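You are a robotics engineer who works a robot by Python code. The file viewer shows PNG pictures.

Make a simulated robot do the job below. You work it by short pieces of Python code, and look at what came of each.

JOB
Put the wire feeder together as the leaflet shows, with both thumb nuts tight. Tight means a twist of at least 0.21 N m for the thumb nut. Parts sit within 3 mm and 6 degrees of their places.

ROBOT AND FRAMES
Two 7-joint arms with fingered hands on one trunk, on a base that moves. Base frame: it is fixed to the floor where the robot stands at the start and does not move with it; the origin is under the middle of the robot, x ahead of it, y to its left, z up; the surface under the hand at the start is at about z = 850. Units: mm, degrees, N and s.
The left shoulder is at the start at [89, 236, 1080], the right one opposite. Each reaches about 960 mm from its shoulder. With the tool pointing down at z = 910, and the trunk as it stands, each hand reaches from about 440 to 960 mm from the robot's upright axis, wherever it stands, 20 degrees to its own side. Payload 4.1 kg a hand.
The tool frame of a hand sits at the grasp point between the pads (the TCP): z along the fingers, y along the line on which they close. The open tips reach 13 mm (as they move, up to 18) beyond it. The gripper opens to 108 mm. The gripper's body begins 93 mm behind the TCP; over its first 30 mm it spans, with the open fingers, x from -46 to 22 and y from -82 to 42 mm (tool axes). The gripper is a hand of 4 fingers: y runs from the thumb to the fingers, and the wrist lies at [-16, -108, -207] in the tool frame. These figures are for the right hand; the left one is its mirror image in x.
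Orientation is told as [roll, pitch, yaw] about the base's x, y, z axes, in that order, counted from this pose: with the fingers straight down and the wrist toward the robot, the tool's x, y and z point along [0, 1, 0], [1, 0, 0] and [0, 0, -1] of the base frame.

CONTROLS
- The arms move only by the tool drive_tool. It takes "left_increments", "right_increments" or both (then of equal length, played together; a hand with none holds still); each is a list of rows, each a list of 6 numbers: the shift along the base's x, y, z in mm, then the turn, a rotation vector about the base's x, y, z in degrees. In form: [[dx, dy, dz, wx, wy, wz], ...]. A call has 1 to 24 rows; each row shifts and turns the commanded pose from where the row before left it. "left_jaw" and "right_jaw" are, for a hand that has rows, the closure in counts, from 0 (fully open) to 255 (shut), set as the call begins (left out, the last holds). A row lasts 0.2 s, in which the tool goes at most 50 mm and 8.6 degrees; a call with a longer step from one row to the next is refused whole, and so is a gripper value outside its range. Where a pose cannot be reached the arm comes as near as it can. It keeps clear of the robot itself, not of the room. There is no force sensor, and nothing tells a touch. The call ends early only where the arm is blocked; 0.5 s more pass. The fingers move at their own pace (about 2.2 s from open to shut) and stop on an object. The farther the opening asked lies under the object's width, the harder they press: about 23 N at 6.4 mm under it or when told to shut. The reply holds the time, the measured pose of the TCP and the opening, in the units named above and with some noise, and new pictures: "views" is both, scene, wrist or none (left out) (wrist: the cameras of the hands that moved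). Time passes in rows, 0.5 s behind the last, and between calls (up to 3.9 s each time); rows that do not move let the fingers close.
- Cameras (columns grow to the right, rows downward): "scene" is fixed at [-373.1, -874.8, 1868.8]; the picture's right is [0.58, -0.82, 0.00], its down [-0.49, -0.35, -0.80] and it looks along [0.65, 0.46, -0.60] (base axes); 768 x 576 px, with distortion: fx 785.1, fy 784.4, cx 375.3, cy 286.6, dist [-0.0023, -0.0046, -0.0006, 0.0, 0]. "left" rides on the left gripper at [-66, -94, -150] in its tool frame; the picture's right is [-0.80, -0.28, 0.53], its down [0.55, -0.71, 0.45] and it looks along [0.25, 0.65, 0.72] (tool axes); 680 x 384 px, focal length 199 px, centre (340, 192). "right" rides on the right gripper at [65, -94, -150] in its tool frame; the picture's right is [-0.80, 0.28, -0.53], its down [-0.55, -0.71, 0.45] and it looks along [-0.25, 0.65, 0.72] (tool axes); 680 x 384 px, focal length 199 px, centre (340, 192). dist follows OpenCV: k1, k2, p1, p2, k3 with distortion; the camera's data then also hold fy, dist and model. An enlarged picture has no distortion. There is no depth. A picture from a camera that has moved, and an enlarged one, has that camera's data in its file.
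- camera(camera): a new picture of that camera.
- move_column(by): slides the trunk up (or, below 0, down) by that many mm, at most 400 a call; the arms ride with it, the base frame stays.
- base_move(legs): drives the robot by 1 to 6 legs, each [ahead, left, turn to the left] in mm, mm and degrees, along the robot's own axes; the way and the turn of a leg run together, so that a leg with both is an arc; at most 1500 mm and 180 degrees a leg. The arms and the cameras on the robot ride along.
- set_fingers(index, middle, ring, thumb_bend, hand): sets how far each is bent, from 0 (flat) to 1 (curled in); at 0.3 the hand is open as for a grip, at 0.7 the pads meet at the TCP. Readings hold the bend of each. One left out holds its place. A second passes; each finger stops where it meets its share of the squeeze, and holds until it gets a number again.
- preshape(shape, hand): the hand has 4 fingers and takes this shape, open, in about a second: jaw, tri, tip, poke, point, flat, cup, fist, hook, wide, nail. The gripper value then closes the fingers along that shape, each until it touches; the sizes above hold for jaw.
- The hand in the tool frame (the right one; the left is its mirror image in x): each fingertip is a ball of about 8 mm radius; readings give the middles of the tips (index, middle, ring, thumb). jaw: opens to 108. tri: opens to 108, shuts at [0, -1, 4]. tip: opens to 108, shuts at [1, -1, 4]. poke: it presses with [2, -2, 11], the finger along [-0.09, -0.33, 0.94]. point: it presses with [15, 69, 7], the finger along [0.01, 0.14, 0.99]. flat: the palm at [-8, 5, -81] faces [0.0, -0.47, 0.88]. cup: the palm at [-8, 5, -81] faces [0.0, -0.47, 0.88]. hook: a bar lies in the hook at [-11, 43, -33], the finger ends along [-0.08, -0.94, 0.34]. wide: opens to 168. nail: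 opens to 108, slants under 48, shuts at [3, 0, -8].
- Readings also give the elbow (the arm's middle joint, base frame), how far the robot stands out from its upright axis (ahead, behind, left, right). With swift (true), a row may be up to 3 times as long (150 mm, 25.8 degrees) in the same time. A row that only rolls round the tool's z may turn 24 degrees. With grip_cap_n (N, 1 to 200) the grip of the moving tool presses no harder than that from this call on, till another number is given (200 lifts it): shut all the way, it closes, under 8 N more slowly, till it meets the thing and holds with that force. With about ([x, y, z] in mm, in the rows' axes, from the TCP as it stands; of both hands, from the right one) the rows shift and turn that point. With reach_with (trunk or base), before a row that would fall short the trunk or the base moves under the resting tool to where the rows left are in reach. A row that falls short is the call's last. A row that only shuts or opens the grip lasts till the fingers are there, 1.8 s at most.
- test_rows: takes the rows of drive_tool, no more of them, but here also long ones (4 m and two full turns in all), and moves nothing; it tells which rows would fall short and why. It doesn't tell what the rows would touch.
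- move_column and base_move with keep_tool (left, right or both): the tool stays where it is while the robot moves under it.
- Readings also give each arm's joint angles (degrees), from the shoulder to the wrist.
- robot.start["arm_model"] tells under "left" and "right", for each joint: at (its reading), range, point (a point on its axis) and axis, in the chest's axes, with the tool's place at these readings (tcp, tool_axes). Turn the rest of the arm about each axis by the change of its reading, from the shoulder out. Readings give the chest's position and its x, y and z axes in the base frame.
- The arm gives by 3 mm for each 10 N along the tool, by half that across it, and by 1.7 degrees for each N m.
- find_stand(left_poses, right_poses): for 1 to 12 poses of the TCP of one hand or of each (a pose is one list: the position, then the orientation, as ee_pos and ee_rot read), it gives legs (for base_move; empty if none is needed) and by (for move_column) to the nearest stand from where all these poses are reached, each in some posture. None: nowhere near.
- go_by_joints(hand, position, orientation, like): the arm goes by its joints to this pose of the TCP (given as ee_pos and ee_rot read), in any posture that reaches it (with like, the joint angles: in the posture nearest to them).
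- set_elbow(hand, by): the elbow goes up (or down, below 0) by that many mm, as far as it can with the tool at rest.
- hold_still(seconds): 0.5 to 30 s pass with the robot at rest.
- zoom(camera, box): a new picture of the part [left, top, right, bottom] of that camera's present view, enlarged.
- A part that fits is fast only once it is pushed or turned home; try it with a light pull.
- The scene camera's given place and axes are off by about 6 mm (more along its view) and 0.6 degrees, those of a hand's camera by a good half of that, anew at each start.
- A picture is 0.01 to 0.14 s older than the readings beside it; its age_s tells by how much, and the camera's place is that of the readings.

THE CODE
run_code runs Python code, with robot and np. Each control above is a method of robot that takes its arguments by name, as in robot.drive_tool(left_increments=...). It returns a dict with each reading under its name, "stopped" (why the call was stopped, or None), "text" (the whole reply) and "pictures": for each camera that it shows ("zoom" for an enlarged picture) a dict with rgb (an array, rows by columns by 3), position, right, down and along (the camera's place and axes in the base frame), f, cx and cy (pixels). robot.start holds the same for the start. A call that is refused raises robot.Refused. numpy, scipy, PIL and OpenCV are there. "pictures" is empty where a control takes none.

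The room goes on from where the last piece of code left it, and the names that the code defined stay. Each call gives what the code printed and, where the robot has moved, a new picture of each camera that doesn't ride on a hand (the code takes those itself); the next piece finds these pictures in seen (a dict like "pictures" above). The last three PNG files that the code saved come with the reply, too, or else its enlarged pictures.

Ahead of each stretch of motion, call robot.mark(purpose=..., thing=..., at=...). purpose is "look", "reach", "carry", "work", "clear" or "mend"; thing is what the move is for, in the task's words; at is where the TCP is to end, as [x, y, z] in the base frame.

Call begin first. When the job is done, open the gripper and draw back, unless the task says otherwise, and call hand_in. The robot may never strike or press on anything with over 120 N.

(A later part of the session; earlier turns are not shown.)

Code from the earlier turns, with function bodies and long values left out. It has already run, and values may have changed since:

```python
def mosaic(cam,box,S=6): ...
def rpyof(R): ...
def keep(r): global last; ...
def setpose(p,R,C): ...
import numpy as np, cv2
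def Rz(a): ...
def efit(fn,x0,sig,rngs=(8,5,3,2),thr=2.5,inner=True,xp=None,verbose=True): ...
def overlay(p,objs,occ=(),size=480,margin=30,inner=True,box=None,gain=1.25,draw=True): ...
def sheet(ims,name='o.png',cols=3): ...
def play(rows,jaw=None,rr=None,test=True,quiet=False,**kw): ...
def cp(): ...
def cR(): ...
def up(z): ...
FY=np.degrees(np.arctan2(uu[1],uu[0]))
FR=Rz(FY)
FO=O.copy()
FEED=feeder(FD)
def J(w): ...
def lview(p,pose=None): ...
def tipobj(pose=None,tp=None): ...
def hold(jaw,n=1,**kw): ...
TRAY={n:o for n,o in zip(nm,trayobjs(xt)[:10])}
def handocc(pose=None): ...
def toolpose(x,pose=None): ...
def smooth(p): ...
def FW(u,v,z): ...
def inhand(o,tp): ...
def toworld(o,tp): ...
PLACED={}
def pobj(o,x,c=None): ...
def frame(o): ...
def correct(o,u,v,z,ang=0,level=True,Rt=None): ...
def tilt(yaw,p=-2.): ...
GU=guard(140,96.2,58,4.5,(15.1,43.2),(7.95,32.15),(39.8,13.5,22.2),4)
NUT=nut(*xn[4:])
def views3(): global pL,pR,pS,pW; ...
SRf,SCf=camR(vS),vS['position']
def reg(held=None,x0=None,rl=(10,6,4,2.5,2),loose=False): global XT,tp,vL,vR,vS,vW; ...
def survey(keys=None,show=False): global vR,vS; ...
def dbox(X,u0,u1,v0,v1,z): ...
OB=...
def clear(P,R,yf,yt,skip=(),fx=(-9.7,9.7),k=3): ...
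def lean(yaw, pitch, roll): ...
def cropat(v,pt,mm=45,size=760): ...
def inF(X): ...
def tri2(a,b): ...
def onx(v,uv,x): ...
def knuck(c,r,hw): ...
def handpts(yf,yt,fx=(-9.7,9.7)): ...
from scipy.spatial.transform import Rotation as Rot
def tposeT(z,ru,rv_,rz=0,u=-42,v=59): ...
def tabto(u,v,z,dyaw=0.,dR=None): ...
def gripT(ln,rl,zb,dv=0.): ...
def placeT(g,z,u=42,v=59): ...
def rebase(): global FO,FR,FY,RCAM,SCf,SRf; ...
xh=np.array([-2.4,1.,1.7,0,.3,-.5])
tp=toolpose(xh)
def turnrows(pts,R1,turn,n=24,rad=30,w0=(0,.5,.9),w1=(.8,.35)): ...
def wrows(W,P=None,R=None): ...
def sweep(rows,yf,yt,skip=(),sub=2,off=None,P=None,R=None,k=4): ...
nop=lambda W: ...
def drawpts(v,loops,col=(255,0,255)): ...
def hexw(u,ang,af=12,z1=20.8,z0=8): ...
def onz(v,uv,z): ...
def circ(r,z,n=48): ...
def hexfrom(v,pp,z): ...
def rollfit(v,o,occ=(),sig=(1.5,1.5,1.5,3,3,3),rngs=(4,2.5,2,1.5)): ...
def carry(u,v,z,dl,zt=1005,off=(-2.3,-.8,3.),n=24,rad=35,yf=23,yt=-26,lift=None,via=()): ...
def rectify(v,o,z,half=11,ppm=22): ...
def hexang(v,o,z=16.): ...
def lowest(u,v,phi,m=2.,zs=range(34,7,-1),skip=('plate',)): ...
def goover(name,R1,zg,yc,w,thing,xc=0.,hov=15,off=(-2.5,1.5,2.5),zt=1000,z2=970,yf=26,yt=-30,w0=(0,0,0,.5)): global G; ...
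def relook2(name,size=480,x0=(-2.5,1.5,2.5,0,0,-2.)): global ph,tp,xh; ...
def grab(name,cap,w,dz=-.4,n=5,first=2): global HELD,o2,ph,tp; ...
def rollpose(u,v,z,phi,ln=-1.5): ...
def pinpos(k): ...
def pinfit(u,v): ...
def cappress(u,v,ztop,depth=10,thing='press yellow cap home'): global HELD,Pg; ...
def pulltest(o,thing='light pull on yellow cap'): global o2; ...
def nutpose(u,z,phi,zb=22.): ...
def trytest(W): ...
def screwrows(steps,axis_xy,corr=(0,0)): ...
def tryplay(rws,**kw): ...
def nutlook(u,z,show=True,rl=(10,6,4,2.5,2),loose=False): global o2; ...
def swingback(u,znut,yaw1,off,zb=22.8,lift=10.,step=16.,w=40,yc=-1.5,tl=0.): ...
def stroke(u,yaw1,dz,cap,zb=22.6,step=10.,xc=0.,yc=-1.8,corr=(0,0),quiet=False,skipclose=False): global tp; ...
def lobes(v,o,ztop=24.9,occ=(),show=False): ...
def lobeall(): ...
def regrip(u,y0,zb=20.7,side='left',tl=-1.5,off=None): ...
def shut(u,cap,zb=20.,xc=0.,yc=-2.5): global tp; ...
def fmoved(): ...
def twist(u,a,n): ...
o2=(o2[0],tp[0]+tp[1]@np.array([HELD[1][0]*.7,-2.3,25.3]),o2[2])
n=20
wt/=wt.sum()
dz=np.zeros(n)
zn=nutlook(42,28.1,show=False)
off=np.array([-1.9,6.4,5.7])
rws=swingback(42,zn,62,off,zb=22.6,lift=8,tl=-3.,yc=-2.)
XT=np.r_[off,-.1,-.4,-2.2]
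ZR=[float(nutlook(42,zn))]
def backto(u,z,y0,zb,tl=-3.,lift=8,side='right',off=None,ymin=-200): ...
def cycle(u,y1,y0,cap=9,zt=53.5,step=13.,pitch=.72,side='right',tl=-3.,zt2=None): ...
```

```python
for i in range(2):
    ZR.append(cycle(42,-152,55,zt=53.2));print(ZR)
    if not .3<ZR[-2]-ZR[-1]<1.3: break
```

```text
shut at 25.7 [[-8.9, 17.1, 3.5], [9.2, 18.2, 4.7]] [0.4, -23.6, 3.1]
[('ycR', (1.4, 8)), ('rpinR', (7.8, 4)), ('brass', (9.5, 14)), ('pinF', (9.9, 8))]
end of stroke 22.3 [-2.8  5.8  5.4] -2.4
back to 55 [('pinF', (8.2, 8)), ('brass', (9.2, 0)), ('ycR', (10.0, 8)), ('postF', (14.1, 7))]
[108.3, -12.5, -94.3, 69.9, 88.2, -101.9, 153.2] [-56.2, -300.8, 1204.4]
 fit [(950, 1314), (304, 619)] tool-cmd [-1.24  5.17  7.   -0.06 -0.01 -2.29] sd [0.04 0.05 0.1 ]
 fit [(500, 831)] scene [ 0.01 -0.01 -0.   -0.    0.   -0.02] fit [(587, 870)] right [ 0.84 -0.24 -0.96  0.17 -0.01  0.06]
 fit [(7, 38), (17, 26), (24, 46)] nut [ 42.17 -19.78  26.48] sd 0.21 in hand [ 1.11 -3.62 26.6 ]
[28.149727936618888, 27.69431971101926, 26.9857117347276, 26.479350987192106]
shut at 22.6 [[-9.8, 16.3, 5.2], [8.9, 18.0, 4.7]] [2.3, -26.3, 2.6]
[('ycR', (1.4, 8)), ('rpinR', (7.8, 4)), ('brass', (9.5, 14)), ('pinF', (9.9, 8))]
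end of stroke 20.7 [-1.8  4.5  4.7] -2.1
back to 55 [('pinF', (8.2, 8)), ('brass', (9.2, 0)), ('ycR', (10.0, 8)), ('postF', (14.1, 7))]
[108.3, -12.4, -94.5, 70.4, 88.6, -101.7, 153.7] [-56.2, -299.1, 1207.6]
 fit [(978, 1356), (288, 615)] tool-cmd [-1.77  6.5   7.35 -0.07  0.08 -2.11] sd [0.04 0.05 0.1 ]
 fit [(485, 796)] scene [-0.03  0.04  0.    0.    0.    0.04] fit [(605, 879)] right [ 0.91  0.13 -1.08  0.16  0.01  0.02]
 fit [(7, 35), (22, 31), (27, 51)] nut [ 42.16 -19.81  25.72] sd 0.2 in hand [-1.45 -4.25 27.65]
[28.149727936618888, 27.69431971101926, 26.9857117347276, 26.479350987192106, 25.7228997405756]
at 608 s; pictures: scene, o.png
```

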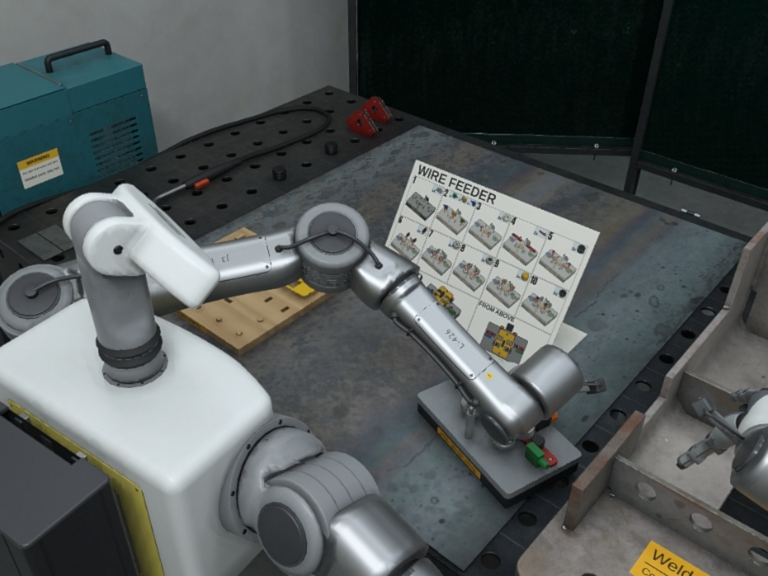

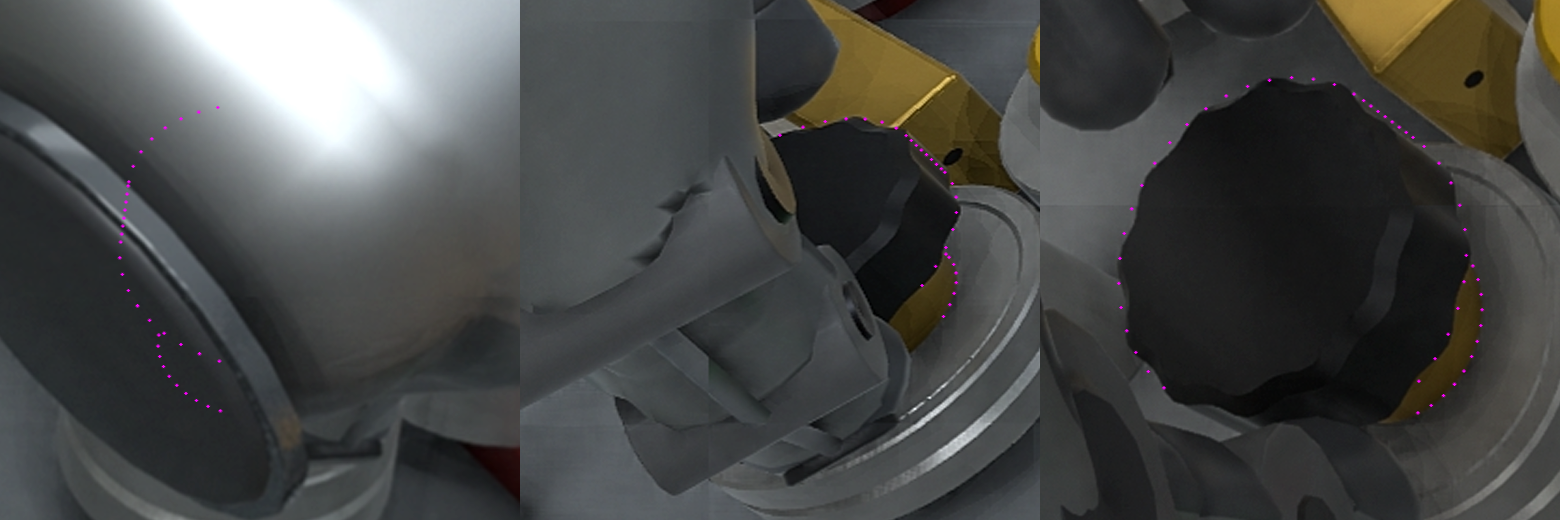

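```python
ZR.append(cycle(42,-152,55,zt=53.0));print(ZR)
if ZR[-1]>24.6:
    ZR.append(cycle(42,-152,-73,cap=7,zt=52.8,zt2=48.5,tl=-1.5,step=11));print(ZR);lobeall()
```

```text
shut at 24.0 [[-9.0, 17.0, 5.7], [9.1, 19.3, 4.1]] [2.1, -24.2, 2.8]
[('ycR', (1.2, 8)), ('rpinR', (7.6, 4)), ('brass', (9.3, 14)), ('pinF', (9.9, 8))]
end of stroke 23.2 [-0.5  4.3  5.2] -2.3
back to 55 [('pinF', (8.1, 8)), ('brass', (9.0, 0)), ('ycR', (9.8, 8)), ('postF', (14.0, 7))]
[108.8, -12.9, -95.2, 69.6, 88.9, -101.0, 153.1] [-55.4, -300.7, 1208.8]
 fit [(952, 1330), (296, 630)] tool-cmd [-1.06  5.27  7.27  0.06 -0.05 -2.52] sd [0.04 0.05 0.1 ]
 fit [(499, 830)] scene [-0.02  0.01 -0.    0.    0.    0.02] fit [(579, 854)] right [ 0.87 -0.01 -1.07  0.16  0.02  0.02]
 fit [(9, 39), (15, 27), (29, 54)] nut [ 42.17 -19.86  24.87] sd 0.2 in hand [ 1.14 -3.09 27.93]
[28.149727936618888, 27.69431971101926, 26.9857117347276, 26.479350987192106, 25.7228997405756, 24.871028122987695]
shut at 25.6 [[-9.6, 17.5, 5.0], [9.2, 17.0, 4.7]] [1.5, -25.8, 3.3]
[('ycR', (1.0, 9)), ('rpinR', (7.4, 4)), ('brass', (9.1, 17)), ('pinF', (10.0, 10))]
end of stroke 23.0 [-2.8  5.4  5.3] -2.6
back to -73 [('ycR', (4.2, 8)), ('pinF', (5.8, 8)), ('postF', (7.3, 8)), ('brass', (8.8, 0))]
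[115.9, 11.7, -125.3, 88.9, 3.8, 2.9, 122.0] [-55.4, -298.1, 1204.2]
 fit [(381, 670), (123, 368)] tool-cmd [-1.32  3.03  7.61 -0.23  0.41 -2.44] sd [0.06 0.03 0.09]
 fit [(635, 1001)] scene [-0.   -0.   -0.    0.   -0.    0.03] fit [(596, 860)] right [ 1.11 -0.14 -1.18  0.05 -0.07  0.04]
 fit [(50, 65), (27, 39), (26, 48)] nut [ 42.12 -20.05  24.21] sd 0.11 in hand [ 0.9  -4.72 24.49]
[28.149727936618888, 27.69431971101926, 26.9857117347276, 26.479350987192106, 25.7228997405756, 24.871028122987695, 24.21414415634149]
lobes [(11.2, 0.37, 0.96), (10.7, 0.41, 0.34), (11.1, 0.35, 0.74)] hand yaw 38.34 yaw off -2.44
at 627 s; pictures: scene, o.png
```

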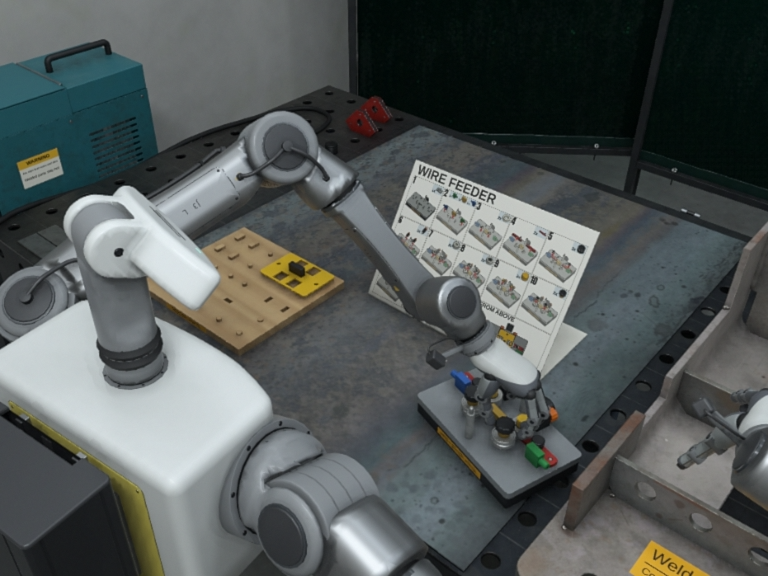

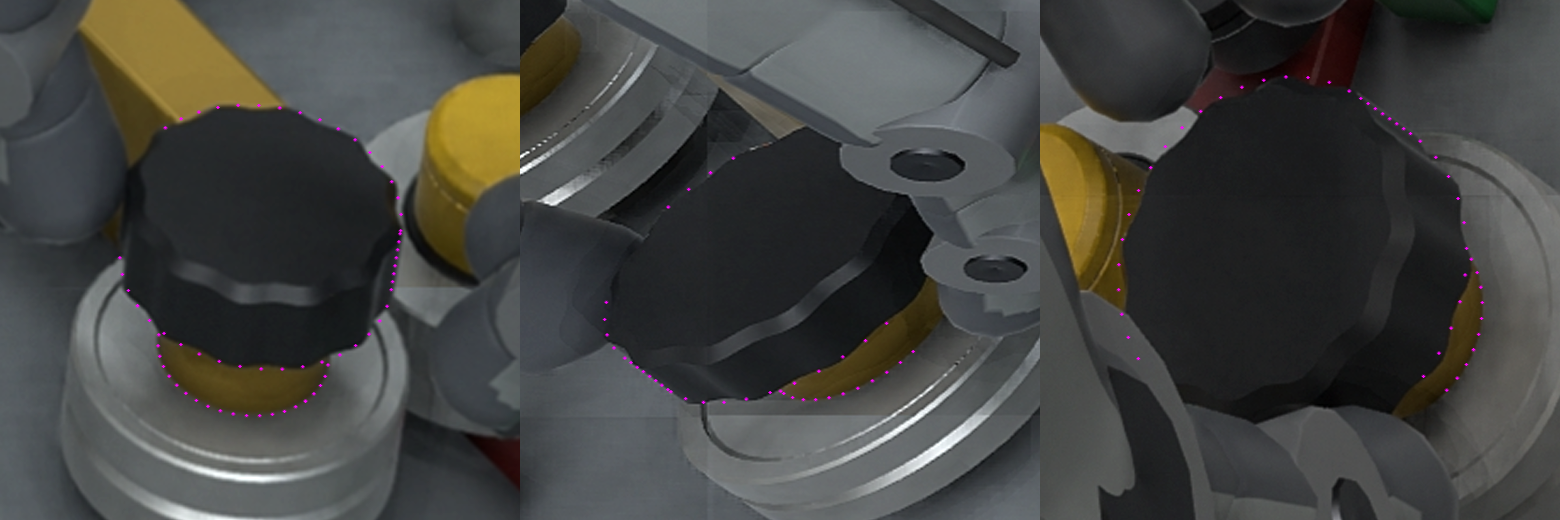

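```python
XT=np.array([-2,5,7.3,-.2,.3,-2.3]);nutlook(42,24.2,show=False,rl=(14,10,6,4,2.5,2))
robot.mark(purpose='work',thing='tighten right thumb nut',at=FW(42,-20,48).round().tolist())
shut(42,200,yc=-3.);nutlook(42,24.15,show=False,loose=True);fmoved();lobeall();y0=XT.copy()
twist(42,-28,5);print(XT-y0)
```

```text
fit [(379, 670), (138, 367)] tool-cmd [-1.38  3.04  7.72 -0.24  0.44 -2.46] sd [0.06 0.03 0.08]
 fit [(633, 1002)] scene [ 0.01 -0.01 -0.    0.   -0.   -0.  ] fit [(598, 860)] right [ 1.1  -0.14 -1.16  0.05 -0.08  0.04]
 fit [(48, 65), (25, 39), (26, 48)] nut [ 42.13 -20.05  24.21] sd 0.11 in hand [ 0.96 -4.69 24.61]
shut at 22.5 [[-10.0, 15.4, 3.4], [8.8, 16.8, 3.8], [27.1, -6.5, -60.5], [1.5, -24.4, 3.2]]
 fit [(383, 625), (114, 299)] tool-cmd [-1.43  2.7   7.34 -0.16  0.41 -2.48] sd [0.06 0.03 0.08]
 fit [(636, 956)] scene [ 0.02  0.06 -0.05  0.02  0.01  0.01] fit [(603, 868)] right [ 0.77 -0.48 -1.07  0.06 -0.08  0.02]
 fit [(36, 42), (21, 29), (24, 36)] nut [ 42.05 -20.    24.12] sd 0.11 in hand [ 0.27 -3.91 23.31]
feeder moved [ 0.51 -0.34 -0.74] [-0.02 -0.15 -0.02]
lobes [(10.9, 0.34, 0.94), (11.1, 0.39, 0.41), (10.3, 0.4, 0.56)] hand yaw 38.29 yaw off -2.48
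reading yaw off -2.3 18.9 [[-10.7, 15.6, 4.7], [11.0, 16.7, 4.1], [27.1, -3.9, -71.3], [0.9, -22.5, 2.9]]
 fit [(356, 564), (93, 216)] tool-cmd [-1.32  3.32  6.54 -0.22  0.15 -2.44] sd [0.04 0.04 0.1 ]
 fit [(680, 961)] scene [ 0.01  0.01  0.    0.01 -0.02  0.01] fit [(634, 857)] right [ 1.13 -0.38 -1.38  0.03 -0.05  0.01]
 fit [(28, 35), (2, 2), (21, 36)] nut [ 42.08 -20.03  24.16] sd 0.15 in hand [ 0.17 -3.31 22.47]
feeder moved [ 0.5  -0.35 -0.74] [-0.03 -0.14 -0.03]
lobes [(15.3, 0.36, 0.7), (19.9, 0.34, 0.35), (20.0, 0.36, 0.39)] hand yaw 10.33 yaw off -2.44
[ 0.1   0.62 -0.8  -0.06 -0.27  0.05]
at 630 s; pictures: scene, o.png
```

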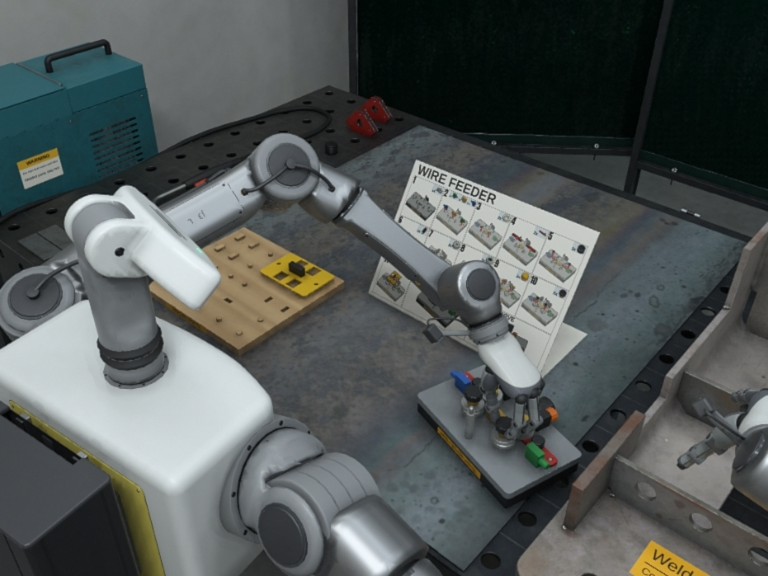

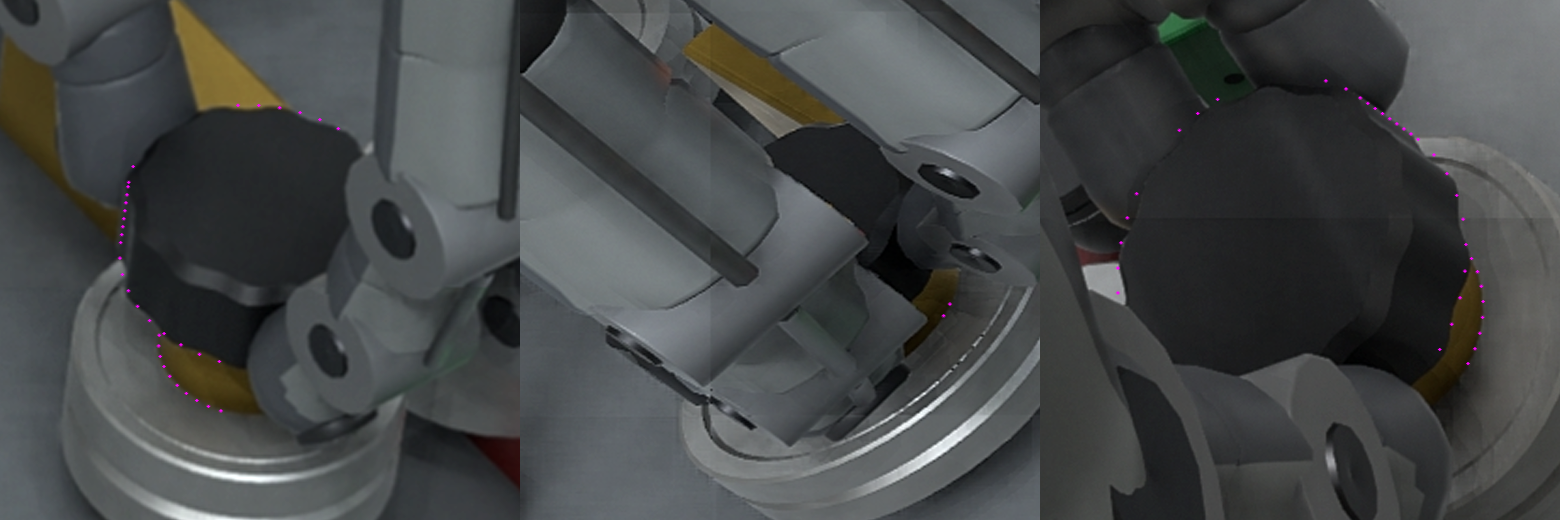

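```python
twist(42,-28,5);print(XT-y0)
```

```text
reading yaw off -1.6 18.5 [[-10.7, 15.6, 4.7], [9.7, 15.3, 3.7], [27.1, -3.9, -71.3], [0.9, -22.5, 2.9]]
 fit [(358, 648), (89, 259)] tool-cmd [-1.3   3.34  7.29 -0.12  0.59 -1.75] sd [0.03 0.04 0.11]
 fit [(781, 1003)] scene [ 0.04 -0.03 -0.03 -0.02 -0.   -0.01] fit [(663, 926)] right [ 1.03 -0.45 -1.24  0.04 -0.04  0.03]
 fit [(14, 18), (1, 2), (24, 33)] nut [ 42.06 -20.18  24.17] sd 0.2 in hand [ 0.2  -3.35 23.21]
feeder moved [ 0.46 -0.31 -0.71] [-0.01 -0.13 -0.02]
lobes [(18.7, 0.25, 0.4), (28.0, 0.91, 0.17), (19.2, 0.25, 0.46)] hand yaw -16.97 yaw off -1.75
[ 0.13  0.64 -0.05  0.04  0.17  0.73]
at 631 s; pictures: scene, o.png
```

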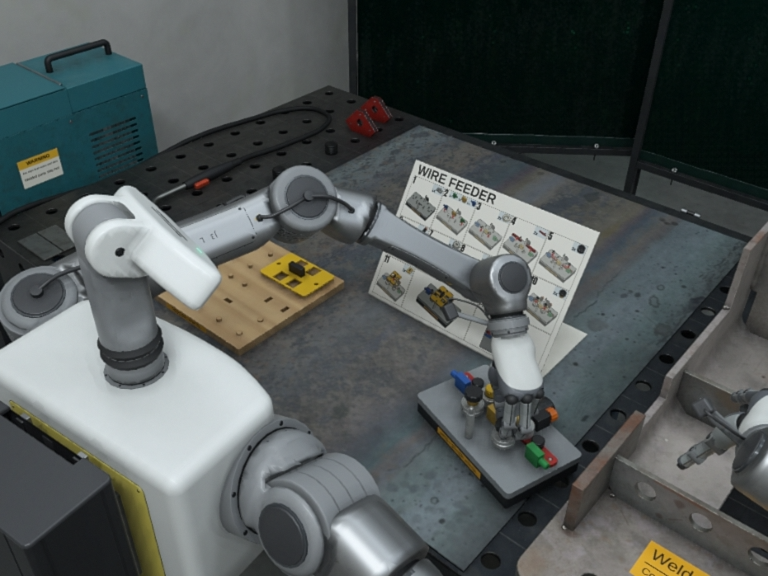

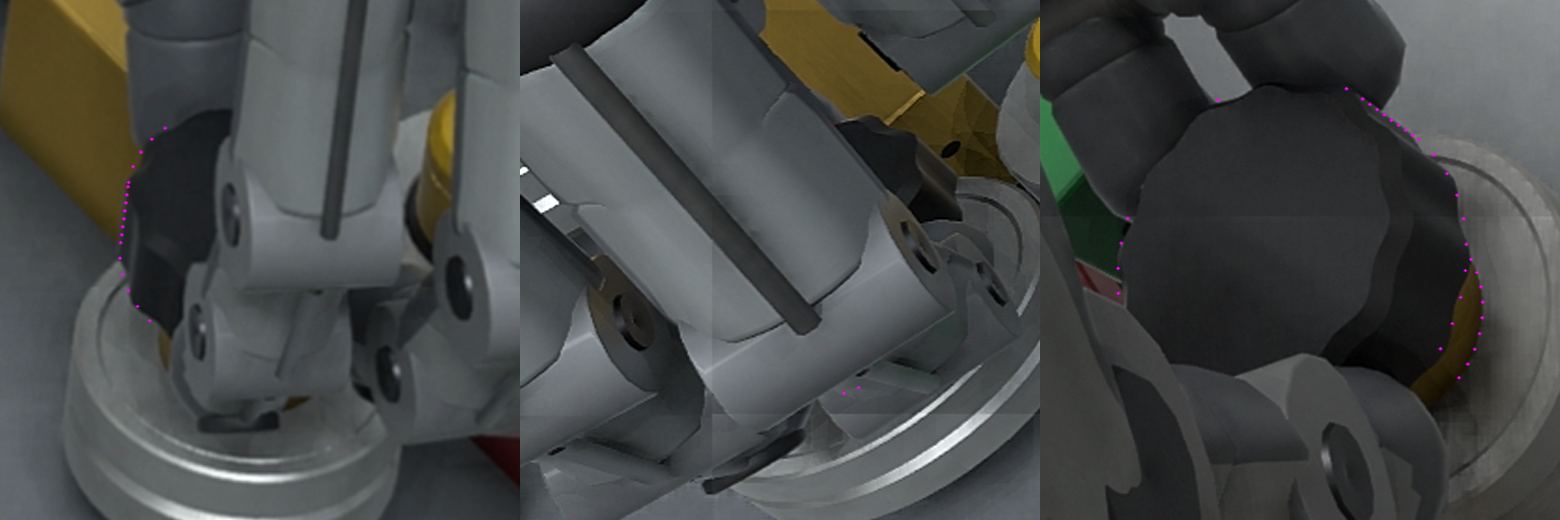

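```python
twist(42,-11,3);print(XT-y0)
yl=XT[5];rd=last['left_ee_rot'][2]
robot.mark(purpose='clear',thing='right thumb nut',at=(cp()+up(60)).round().tolist())
hold(J(38),n=1,grip_cap_n=200,quiet=True)
nutlook(42,24.05,loose=True);lobeall();fmoved();print('spring-back',yl-XT[5],(yl-XT[5])/1.7,'reading',rd-last['left_ee_rot'][2])
print(GU,[k for k in TRAY],[(k,TRAY[k][1],np.degrees(Rot.from_matrix(TRAY[k][0]).as_rotvec())) for k in TRAY])
```

```text
reading yaw off -1.4 18.6 [[-10.7, 15.6, 4.7], [9.7, 15.3, 3.7], [27.1, -3.9, -71.3], [0.9, -22.5, 2.9]]
 fit [(424, 746), (81, 245)] tool-cmd [-1.41  3.35  7.53  0.05  0.76 -1.56] sd [0.03 0.04 0.09]
 fit [(838, 1050)] scene [ 0.01 -0.01 -0.03  0.    0.   -0.  ] fit [(703, 986)] right [ 1.17 -0.27 -1.29  0.05 -0.03  0.03]
 fit [(13, 15), (9, 13), (20, 34)] nut [ 42.05 -20.14  24.25] sd 0.16 in hand [ 0.4  -3.47 23.36]
feeder moved [ 0.45 -0.31 -0.68] [-0.01 -0.13 -0.01]
lobes [(5.9, 0.21, 0.27), (1.1, 1.04, 0.19), (14.0, 0.4, 0.42)] hand yaw -27.78 yaw off -1.56
[0.02 0.65 0.19 0.2  0.35 0.92]
 fit [(437, 780), (89, 297)] tool-cmd [-2.49  3.73  8.18  0.09  0.67 -2.13] sd [0.03 0.04 0.09]
 fit [(820, 1042)] scene [ 0.06  0.03 -0.07 -0.   -0.01  0.01] fit [(706, 978)] right [ 0.69 -0.31 -0.88  0.04 -0.06  0.01]
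 fit [(12, 17), (12, 22), (28, 46)] nut [ 42.1  -20.02  24.03] sd 0.14 in hand [ 1.46 -4.1  24.2 ]
lobes [(11.0, 0.31, 0.42), (15.3, 1.02, 0.24), (10.4, 0.42, 0.77)] hand yaw -28.34 yaw off -2.13
feeder moved [ 0.39 -0.33 -0.61] [-0.   -0.13 -0.02]
spring-back 0.5605530369669336 0.3297370805687845 reading 0.6999999999999886
[('circ', (-58, 0, 0), 4.5), ('circ', (58, 0, 0), 4.5), ('loop', [(-32.15, -43.2, 0), (-32.15, -15.100000000000001, 0), (-7.950000000000001, -15.100000000000001, 0), (-7.950000000000001, -43.2, 0)]), ('loop', [(-32.15, 15.100000000000001, 0), (-32.15, 43.2, 0), (-7.950000000000001, 43.2, 0), (-7.950000000000001, 15.100000000000001, 0)]), ('loop', [(7.950000000000001, -43.2, 0), (7.950000000000001, -15.100000000000001, 0), (32.15, -15.100000000000001, 0), (32.15, -43.2, 0)]), ('loop', [(7.950000000000001, 15.100000000000001, 0), (7.950000000000001, 43.2, 0), (32.15, 43.2, 0), (32.15, 15.100000000000001, 0)]), ('box', (-19.9, -6.75, 0), (19.9, 6.75, 22.2), 1.5), ('obox', (-70.0, -48.1, -4), (70.0, 48.1, 0)), ('seg', (-60.0, -48.1, 0), (60.0, -48.1, 0), 12), ('seg', (-70.0, -38.1, 0), (-70.0, 38.1, 0), 8), ('seg', (-60.0, -48.1, -4), (60.0, -48.1, -4), 12), ('seg', (-70.0, -38.1, -4), (-70.0, 38.1, -4), 8), ('seg', (-60.0, 48.1, 0), (60.0, 48.1, 0), 12), ('seg', (70.0, -38.1, 0), (70.0, 38.1, 0), 8), ('seg', (-60.0, 48.1, -4), (60.0, 48.1, -4), 12), ('seg', (70.0, -38.1, -4), (70.0, 38.1, -4), 8)] ['slots', 'guard'] [('slots', array([0., 0., 0.]), array([0., 0., 0.])), ('guard', array([659.92,  57.48, 883.12]), array([ -0.  ,  -0.  , -96.24]))]
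at 634 s; pictures: scene, o.png
```

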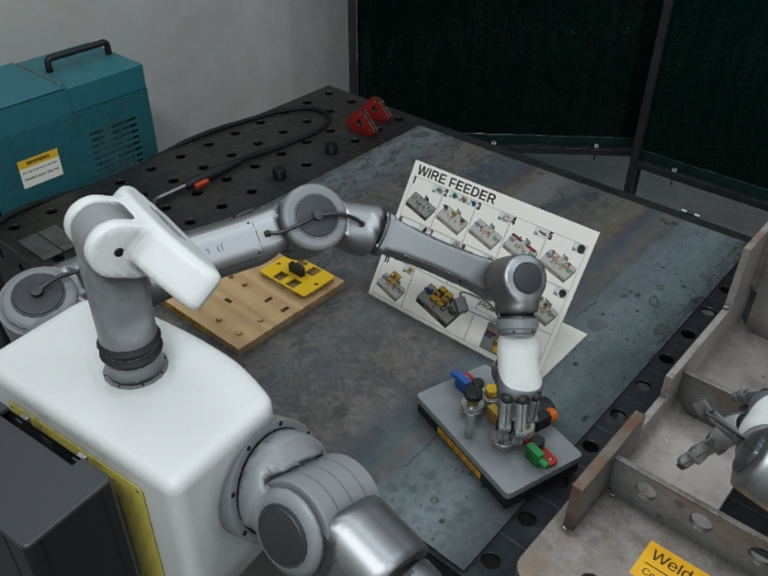

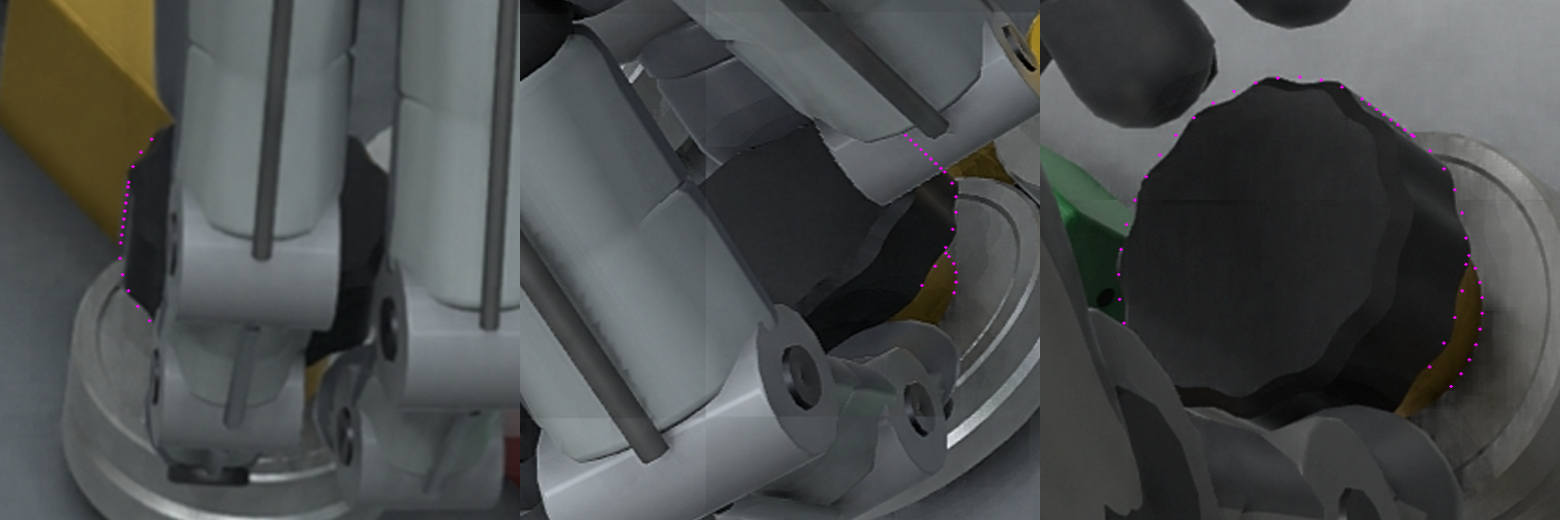

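```python
PLACED['nR']=(FR,FW(42,-20,24.0),NUT);OB['nR']=('c',42,-20,16,49.9)
R1=tilt(-3.9,-1.5);g=TRAY['guard'];G=np.r_[g[1][:2],883.1+13.3+3.8]-np.r_[(R1@np.array([0,-1.3,4.]))[:2],0];off=np.array([-3.5,5.5,5.5]);H=G-off+up(23);c=cp()
rows=turnrows([np.r_[c[:2],1003],np.r_[585,-110,985],np.r_[H[:2],965],H],R1,136,n=24,rad=40,w0=(0,0,.3,.8),w1=(.7,.2,0))
print(sweep(rows,25.5,-27))
t=robot.test_rows(left_increments=rows.tolist())['text'];print(t[:200])
if t.startswith('every row'):
    robot.mark(purpose='reach',thing='yellow guard',at=G.round().tolist())
    play(rows);sl=TRAY.pop('slots');relook2('guard',x0=(-3.5,5.5,5.5,0,0,-2.3),size=800);TRAY['slots']=sl
```

```text
max 33.26037504253002 6.5
max step 33.3 7.16
[('nR', (0.2, 0)), ('brass', (8.8, 0)), ('drR', (15.4, 0)), ('pinF', (25.3, 4))]
every row is in reach
left fingertips at the last pose, as now bent (base frame): [[688.0, 43.0, 921.0], [690.0, 63.0, 921.0], [656.0, 84.0, 984.0], [637.0, 61.0, 920.0]]
t639.8  cmd[664.6  51.9 917.7] yaw -3.9 err[0.1 5.4 6.3] open 39.0 tips [[-9.8, 26.3, 3.9], [10.3, 25.7, 4.0], [1.8, -27.4, 2.6]] q [104, 62, -148, 90, 0, -5, 136] 
 fit [(187, 203), (105, 126)] tool-cmd [ 0.17  6.68  6.22 -0.75 -0.28 -3.15 -0.08 -0.03] [0.31 0.31 0.17]
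at 640 s; pictures: scene, o.png
```

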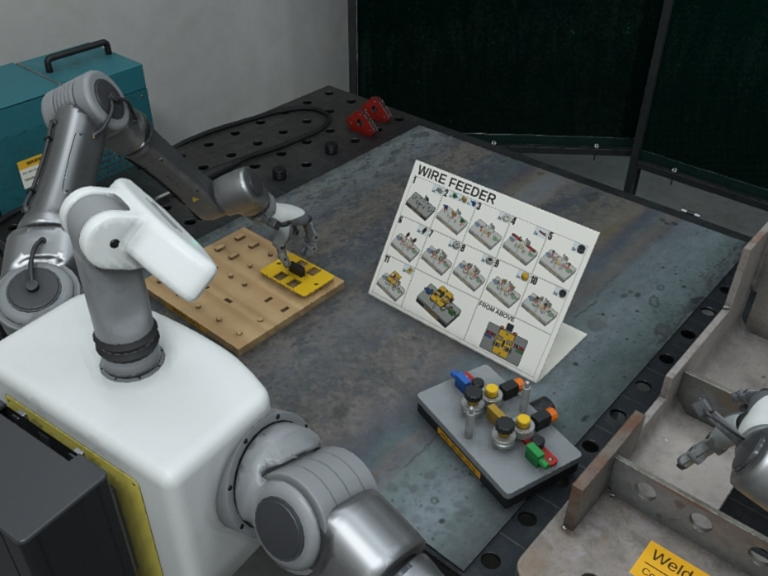

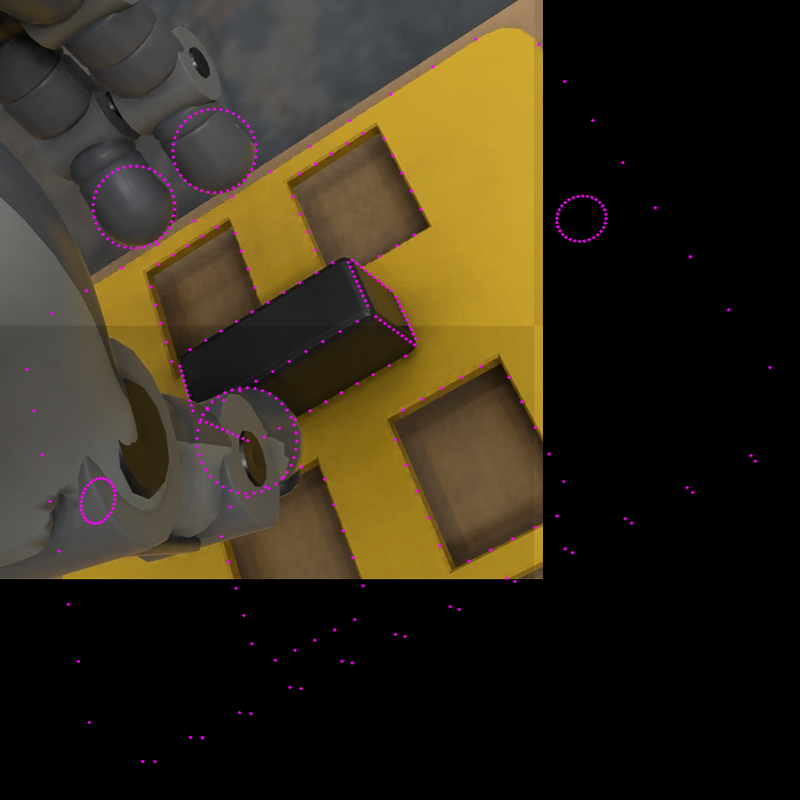

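```python
Pq=G-xh[:3]+up(-.2);c=cp();Rn=Rz(.8)@cR()
play(wrows([(np.r_[Pq[:2],c[2]-5],Rn,2),(Pq+up(2),None,3),(Pq,None,1)]),jaw=J(26),quiet=True);hold(255,n=2,grip_cap_n=16)
pw=smooth(mosaic('left',[300,20,680,384],3));ph=smooth(mosaic('left',[290,180,403,290]));tp=toolpose(xh);o2=TRAY['guard']
x,sd=efit(lambda x:[(lview(p,tp),[pobj(o2,x)],[handocc(tp)]) for p in (pw,ph)],np.zeros(6),[1.5,1.5,1.5,1.5,1.5,2],rngs=(14,10,6,4,2.5,2));o2=pobj(o2,x);HELD=inhand(o2,tp);print('moved',x,'in hand',HELD[1],last['left_fingertips'])
sheet([overlay(lview(pw,tp),[o2,tipobj(tp)],size=700)])
```

```text
t643.2  cmd[660.9  50.7 893.8] yaw -3.1 err[0.3 6.4 5.6] open 7.8 tips [[-10.1, 11.8, 5.5], [10.1, 12.0, 4.8], [-0.6, -11.7, 2.4]] q [100, 62, -143, 92, 9, -10, 125] 
 fit [(142, 168), (72, 123)] moved [ 0.73  1.45  0.75  0.23  0.72 -0.2 ] in hand [-0.9  -0.55 16.13] [[-10.1, 11.8, 5.5], [10.1, 12.0, 4.8], [26.8, -6.8, -68.6], [-0.6, -11.7, 2.4]]
at 643 s; pictures: scene, o.png
```

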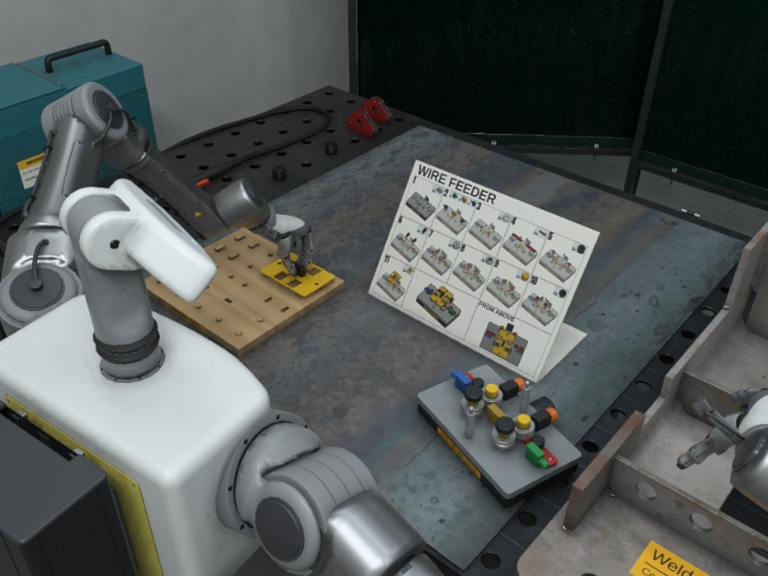

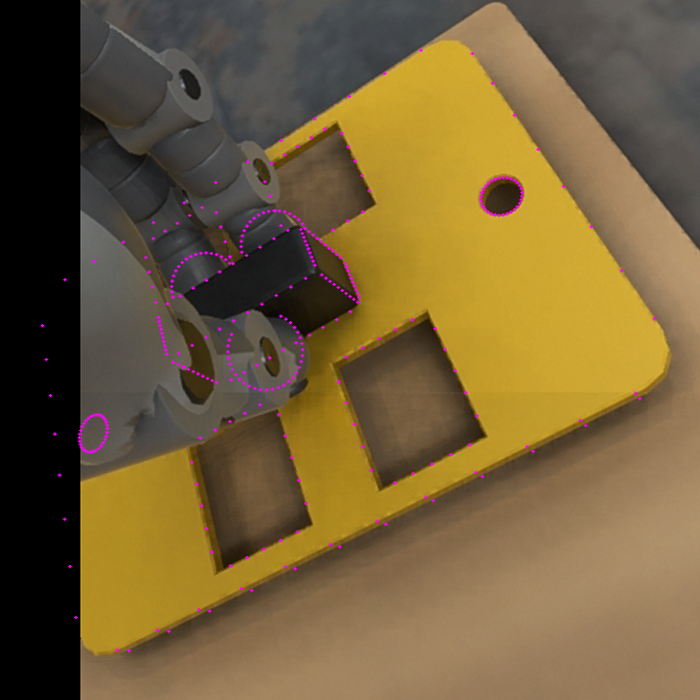

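```python
pc=setpose(robot.camera(camera='scene')['pictures']['scene'],SRf,SCf)
print('leaflet foot',onz(pc,(369,293),855),onz(pc,(535,381),855))
del TRAY['guard']
gy=np.degrees(np.arctan2(o2[0][1,0],o2[0][0,0]));dl=(FY-90)-gy;print(gy,dl)
Q=Rz(dl);dRl=(FR@Rz(-90))@o2[0].T
Pw=FW(0,0,80)+dRl@(tp[0]-o2[1]);off=np.array([-1.5,4.5,7.]);Pc=Pw-off;c=cp()
rows=turnrows([np.r_[c[:2],985],np.r_[575,-130,1015],np.r_[Pc[:2],1020],Pc],dRl@cR(),dl,n=24,rad=35,w0=(0,0,.3,.8),w1=(.7,.2,0));print(np.round(rows,1))
t=robot.test_rows(left_increments=rows.tolist())['text'];print(t[:200])
```

```text
leaflet foot [724.69 -87.87 855.  ] [ 681.76 -501.66  855.  ]
-96.43374818668794 -107.3322882903697
max 32.199535403431696 6.5
max step 32.2 5.65
[[  0.    0.    6.4  -0.    0.   -0. ]
 [  0.    0.   19.3   0.    0.    0. ]
 [ -0.   -0.1  32.2  -0.    0.   -1.7]
 [ -5.1 -10.7  28.9  -0.    0.   -4.5]
 [-12.8 -26.9  10.7  -0.    0.   -5.6]
 [-13.7 -28.8   4.8  -0.    0.   -5.6]
 [-13.7 -28.8   4.8  -0.    0.   -5.6]
 [-13.7 -28.8   4.8  -0.    0.   -5.6]
 [-13.6 -28.8   4.7  -0.    0.   -5.6]
 [-11.5 -29.8   3.6  -0.    0.   -5.6]
 [ -7.8 -31.2   1.5  -0.    0.   -5.6]
 [ -5.8 -31.7   0.4   0.    0.   -5.6]
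 [ -5.8 -31.7   0.4   0.    0.   -5.6]
 [ -5.8 -31.7   0.4   0.    0.   -5.6]
 [ -5.8 -31.7   0.4   0.    0.   -5.6]
 [ -5.8 -31.7   0.4   0.    0.   -5.6]
 [ -5.8 -31.7   0.4   0.    0.   -5.6]
 [ -5.8 -31.7   0.4   0.    0.   -5.6]
 [ -5.8 -31.7   0.4   0.    0.   -5.6]
 [ -5.8 -31.7   0.4   0.    0.   -5.6]
 [ -5.8 -31.7   0.4   0.    0.   -5.6]
 [ -5.6 -30.8  -5.3   0.    0.   -4. ]
 [ -0.9  -5.1 -17.5   0.    0.   -1.1]
 [  0.    0.   -6.4   0.    0.    0. ]]
every row is in reach
left fingertips at the last pose, as now bent (base frame): [[491.0, -518.0, 992.0], [509.0, -527.0, 992.0], [535.0, -516.0, 1063.0], [510.0, -500.0, 993.0]]
at 643 s; pictures: scene
```

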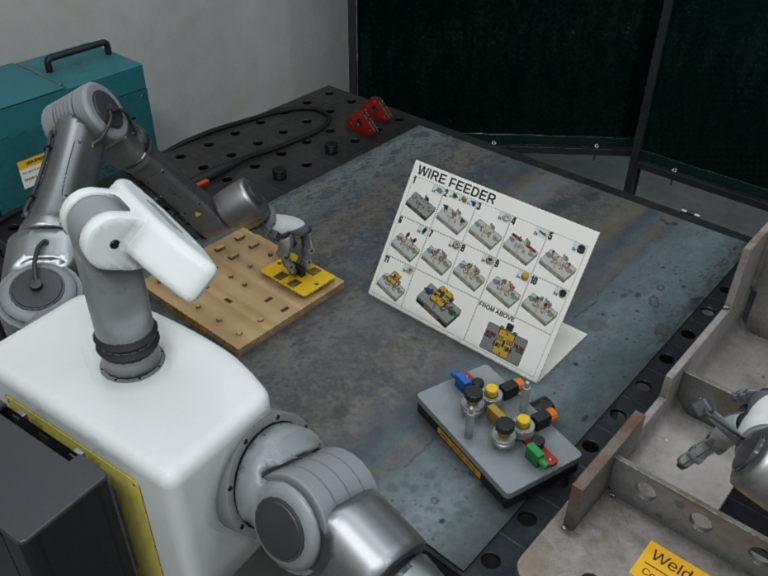

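```python
robot.mark(purpose='carry',thing='yellow guard onto the two posts',at=(Pw-up(21)).round().tolist())
play(rows);XT=np.r_[off,0,.3,-2.4]
def glook(rl=(14,10,6,4,2.5,2),rngs=(14,10,6,4,2.5,2),loose=False,show=True):
    global o2,HELD
    views3();reg(HELD,x0=XT,rl=rl,loose=loose);o=toworld(HELD,tp) if HELD else o2
    oc=[(FR,FO,FEED),handocc(tp)]
    x,sd=efit(lambda x:[(v,[pobj(o,x)],oc) for v in (vS,vR,vW,vL)],np.zeros(6),[2,2,2,2,2,2],rngs=rngs);o2=pobj(o,x)
    if HELD: HELD=inhand(o2,tp)
    print('d',x,'pose',*frame(o2),'holes',[inF(o2[1]+o2[0]@[s*58,0,0]) for s in(1,-1)])
    if show: sheet([overlay(v,[o2],oc,size=520,margin=20) for v in (vS,vR,vW)])
glook()
```

```text
t648.5  cmd[ 504.5 -515.6  990.3] yaw -110.4 err[0.7 3.7 7. ] open 8.1 tips [[-10.1, 11.8, 5.5], [9.3, 13.3, 3.9], [-0.6, -11.7, 2.4]] q [112, 11, -127, 67, 11, 46, 84] 
 fit [(395, 625), (79, 130)] tool-cmd [-0.78  3.8   8.11  0.16  0.75 -2.91] sd [0.13 0.11 0.13]
 fit [(678, 906)] scene [ 0.04  0.01  0.    0.   -0.    0.01] fit [(666, 944)] right [ 0.6  -0.34 -0.78  0.06  0.   -0.01]
 fit [(146, 190), (132, 203), (147, 170), (88, 133)] d [ 0.06  0.4  -0.01  0.45 -0.03 -0.78] pose [ 0.36  1.42 81.1 ] [  0.46   0.21 -90.55] holes [array([ -0.2 , -56.58,  80.64]), array([ 0.91, 59.41, 81.56])]
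at 648 s; pictures: scene, o.png
```

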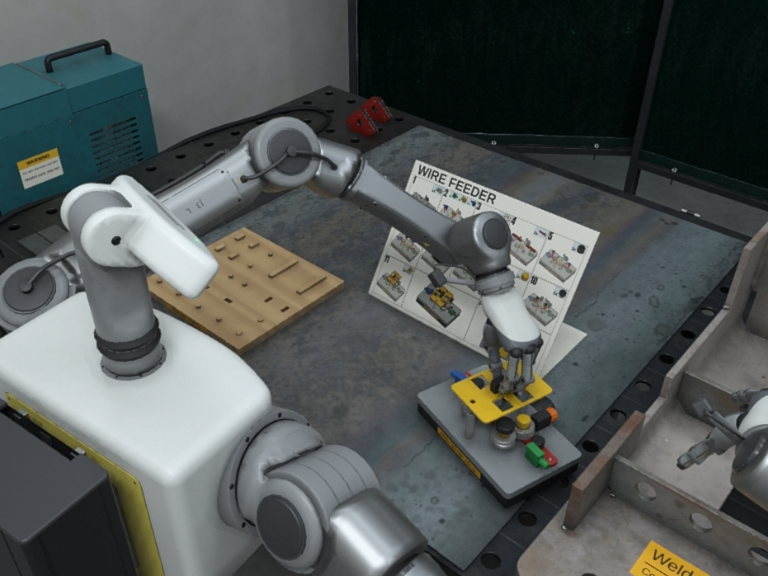

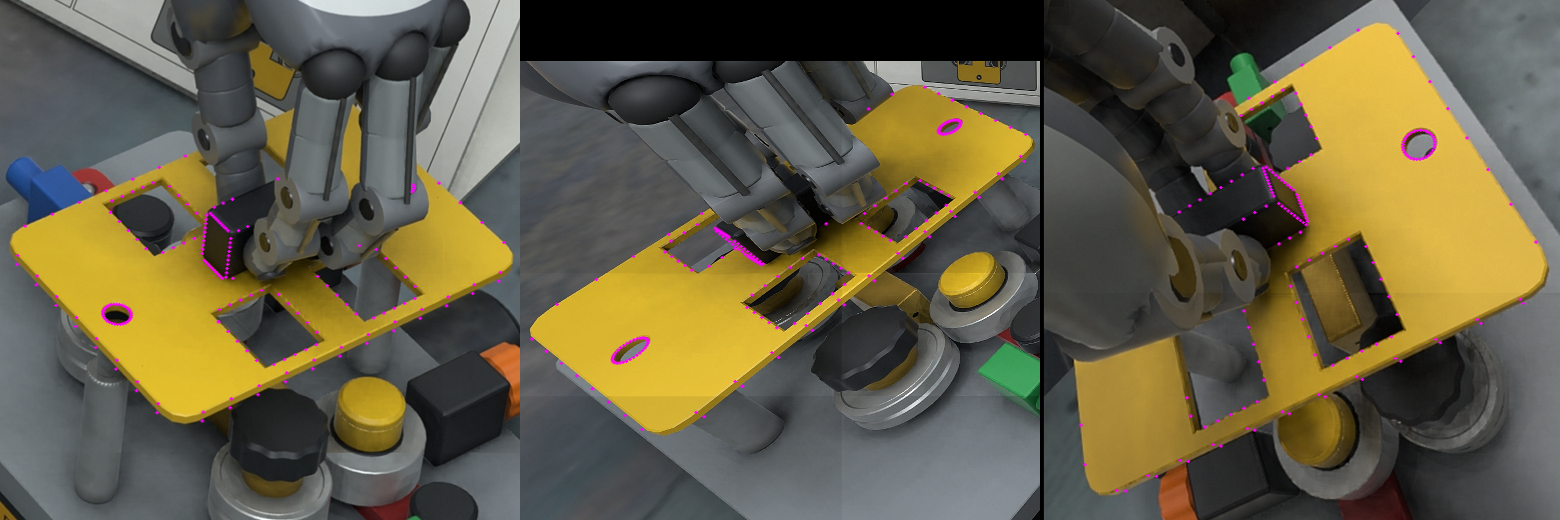

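```python
P,R=correct(o2,0,.2,73.8,ang=-90)
play(wrows([(np.r_[P[:2],P[2]+2],R,2),(P,None,1)]))
glook(rl=(6,4,2.5,2),rngs=(8,5,3,2))
```

```text
t649.6  cmd[ 503.7 -514.8  983. ] yaw -109.9 err[0.  3.1 6.2] open 8.1 tips [[-10.1, 11.8, 5.5], [9.3, 13.3, 3.9], [-0.6, -11.7, 2.4]] q [110, 12, -125, 66, 8, 46, 86] 
 fit [(384, 586), (81, 122)] tool-cmd [-0.63  4.51  8.25 -0.13  0.78 -2.97] sd [0.13 0.09 0.13]
 fit [(665, 883)] scene [ 0.   -0.01  0.    0.    0.   -0.  ] fit [(630, 878)] right [ 0.66 -0.39 -0.95  0.08  0.02  0.  ]
 fit [(137, 188), (136, 202), (138, 170), (74, 133)] d [ 0.01  0.02 -0.01 -0.    0.14 -0.  ] pose [-0.65  0.1  73.94] [  0.07  -0.11 -90.07] holes [array([ -0.71, -57.9 ,  73.87]), array([-0.58, 58.1 , 74.  ])]
at 650 s; pictures: scene, o.png
```

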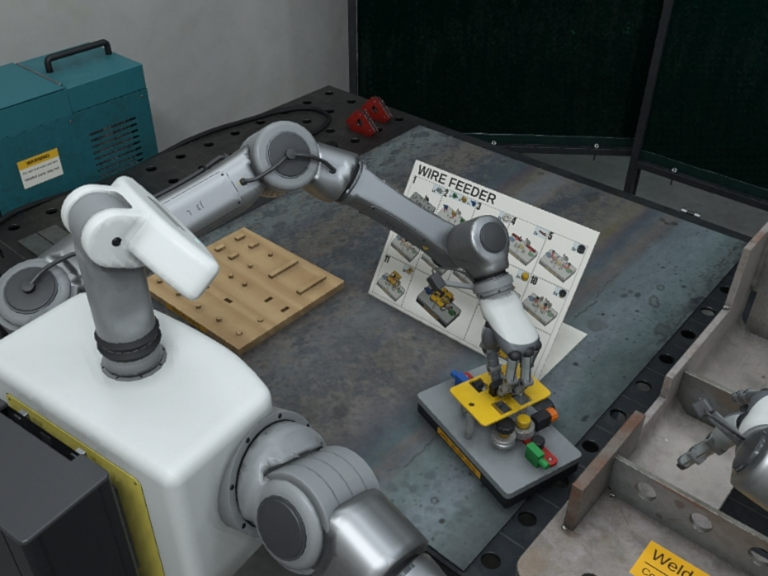

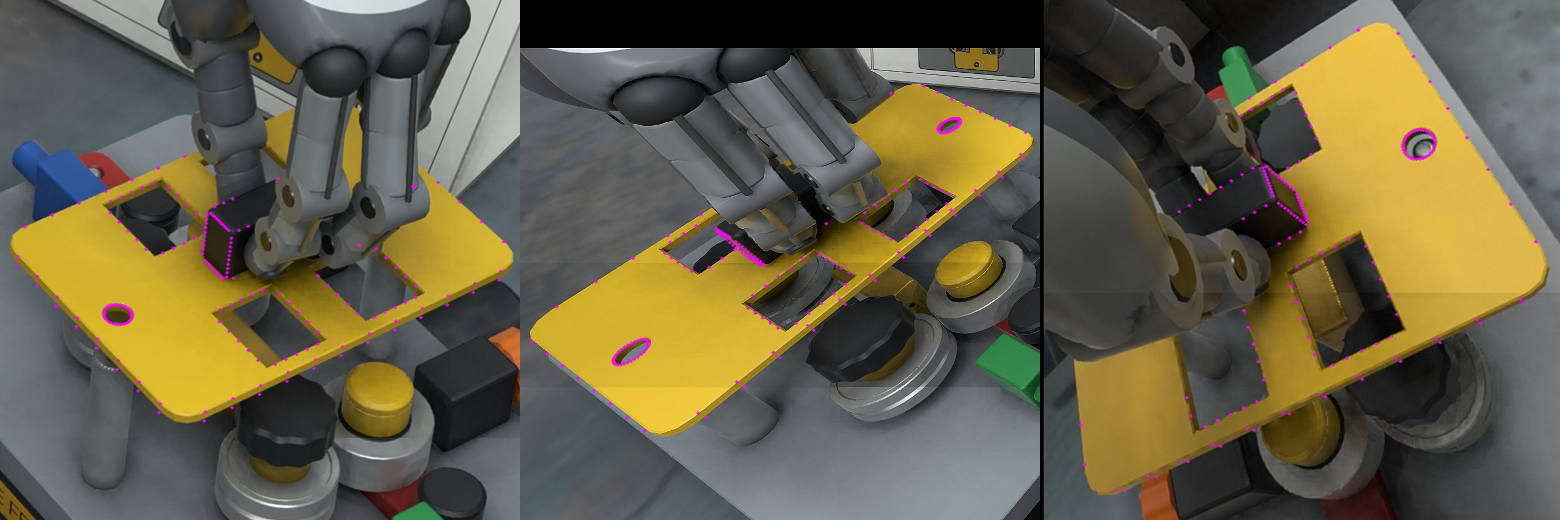

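```python
z0=XT[2];P,R=correct(o2,0,0,72,level=False)
play(wrows([(P,R,2),(P-up(13.6),None,7)]))
glook(rl=(8,4,2.5,2),rngs=(10,6,4,2.5,2));print('pushed',XT[2]-z0)
```

```text
t651.9  cmd[ 503.3 -515.3  967.4] yaw -109.9 err[0.4 4.9 8.2] open 8.4 tips [[-10.1, 11.8, 5.5], [9.3, 13.3, 3.9], [-0.6, -11.7, 2.4]] q [109, 11, -125, 66, 8, 45, 85] 
 fit [(361, 549), (96, 139)] tool-cmd [ 0.13  4.76  9.43 -0.17  1.04 -2.99] sd [0.06 0.05 0.09]
 fit [(695, 898)] scene [ 0.01  0.01  0.    0.   -0.    0.01] fit [(689, 931)] right [ 0.34 -0.36 -0.88  0.04 -0.04  0.02]
 fit [(120, 174), (145, 177), (133, 158), (84, 123)] d [ 0.01 -0.16  0.57  0.12  0.07  0.1 ] pose [-0.51  0.39 60.15] [ -0.04  -0.17 -89.98] holes [array([ -0.49, -57.61,  60.19]), array([-0.53, 58.39, 60.1 ])]
pushed 1.1768162990338364
at 652 s; pictures: scene, o.png
```

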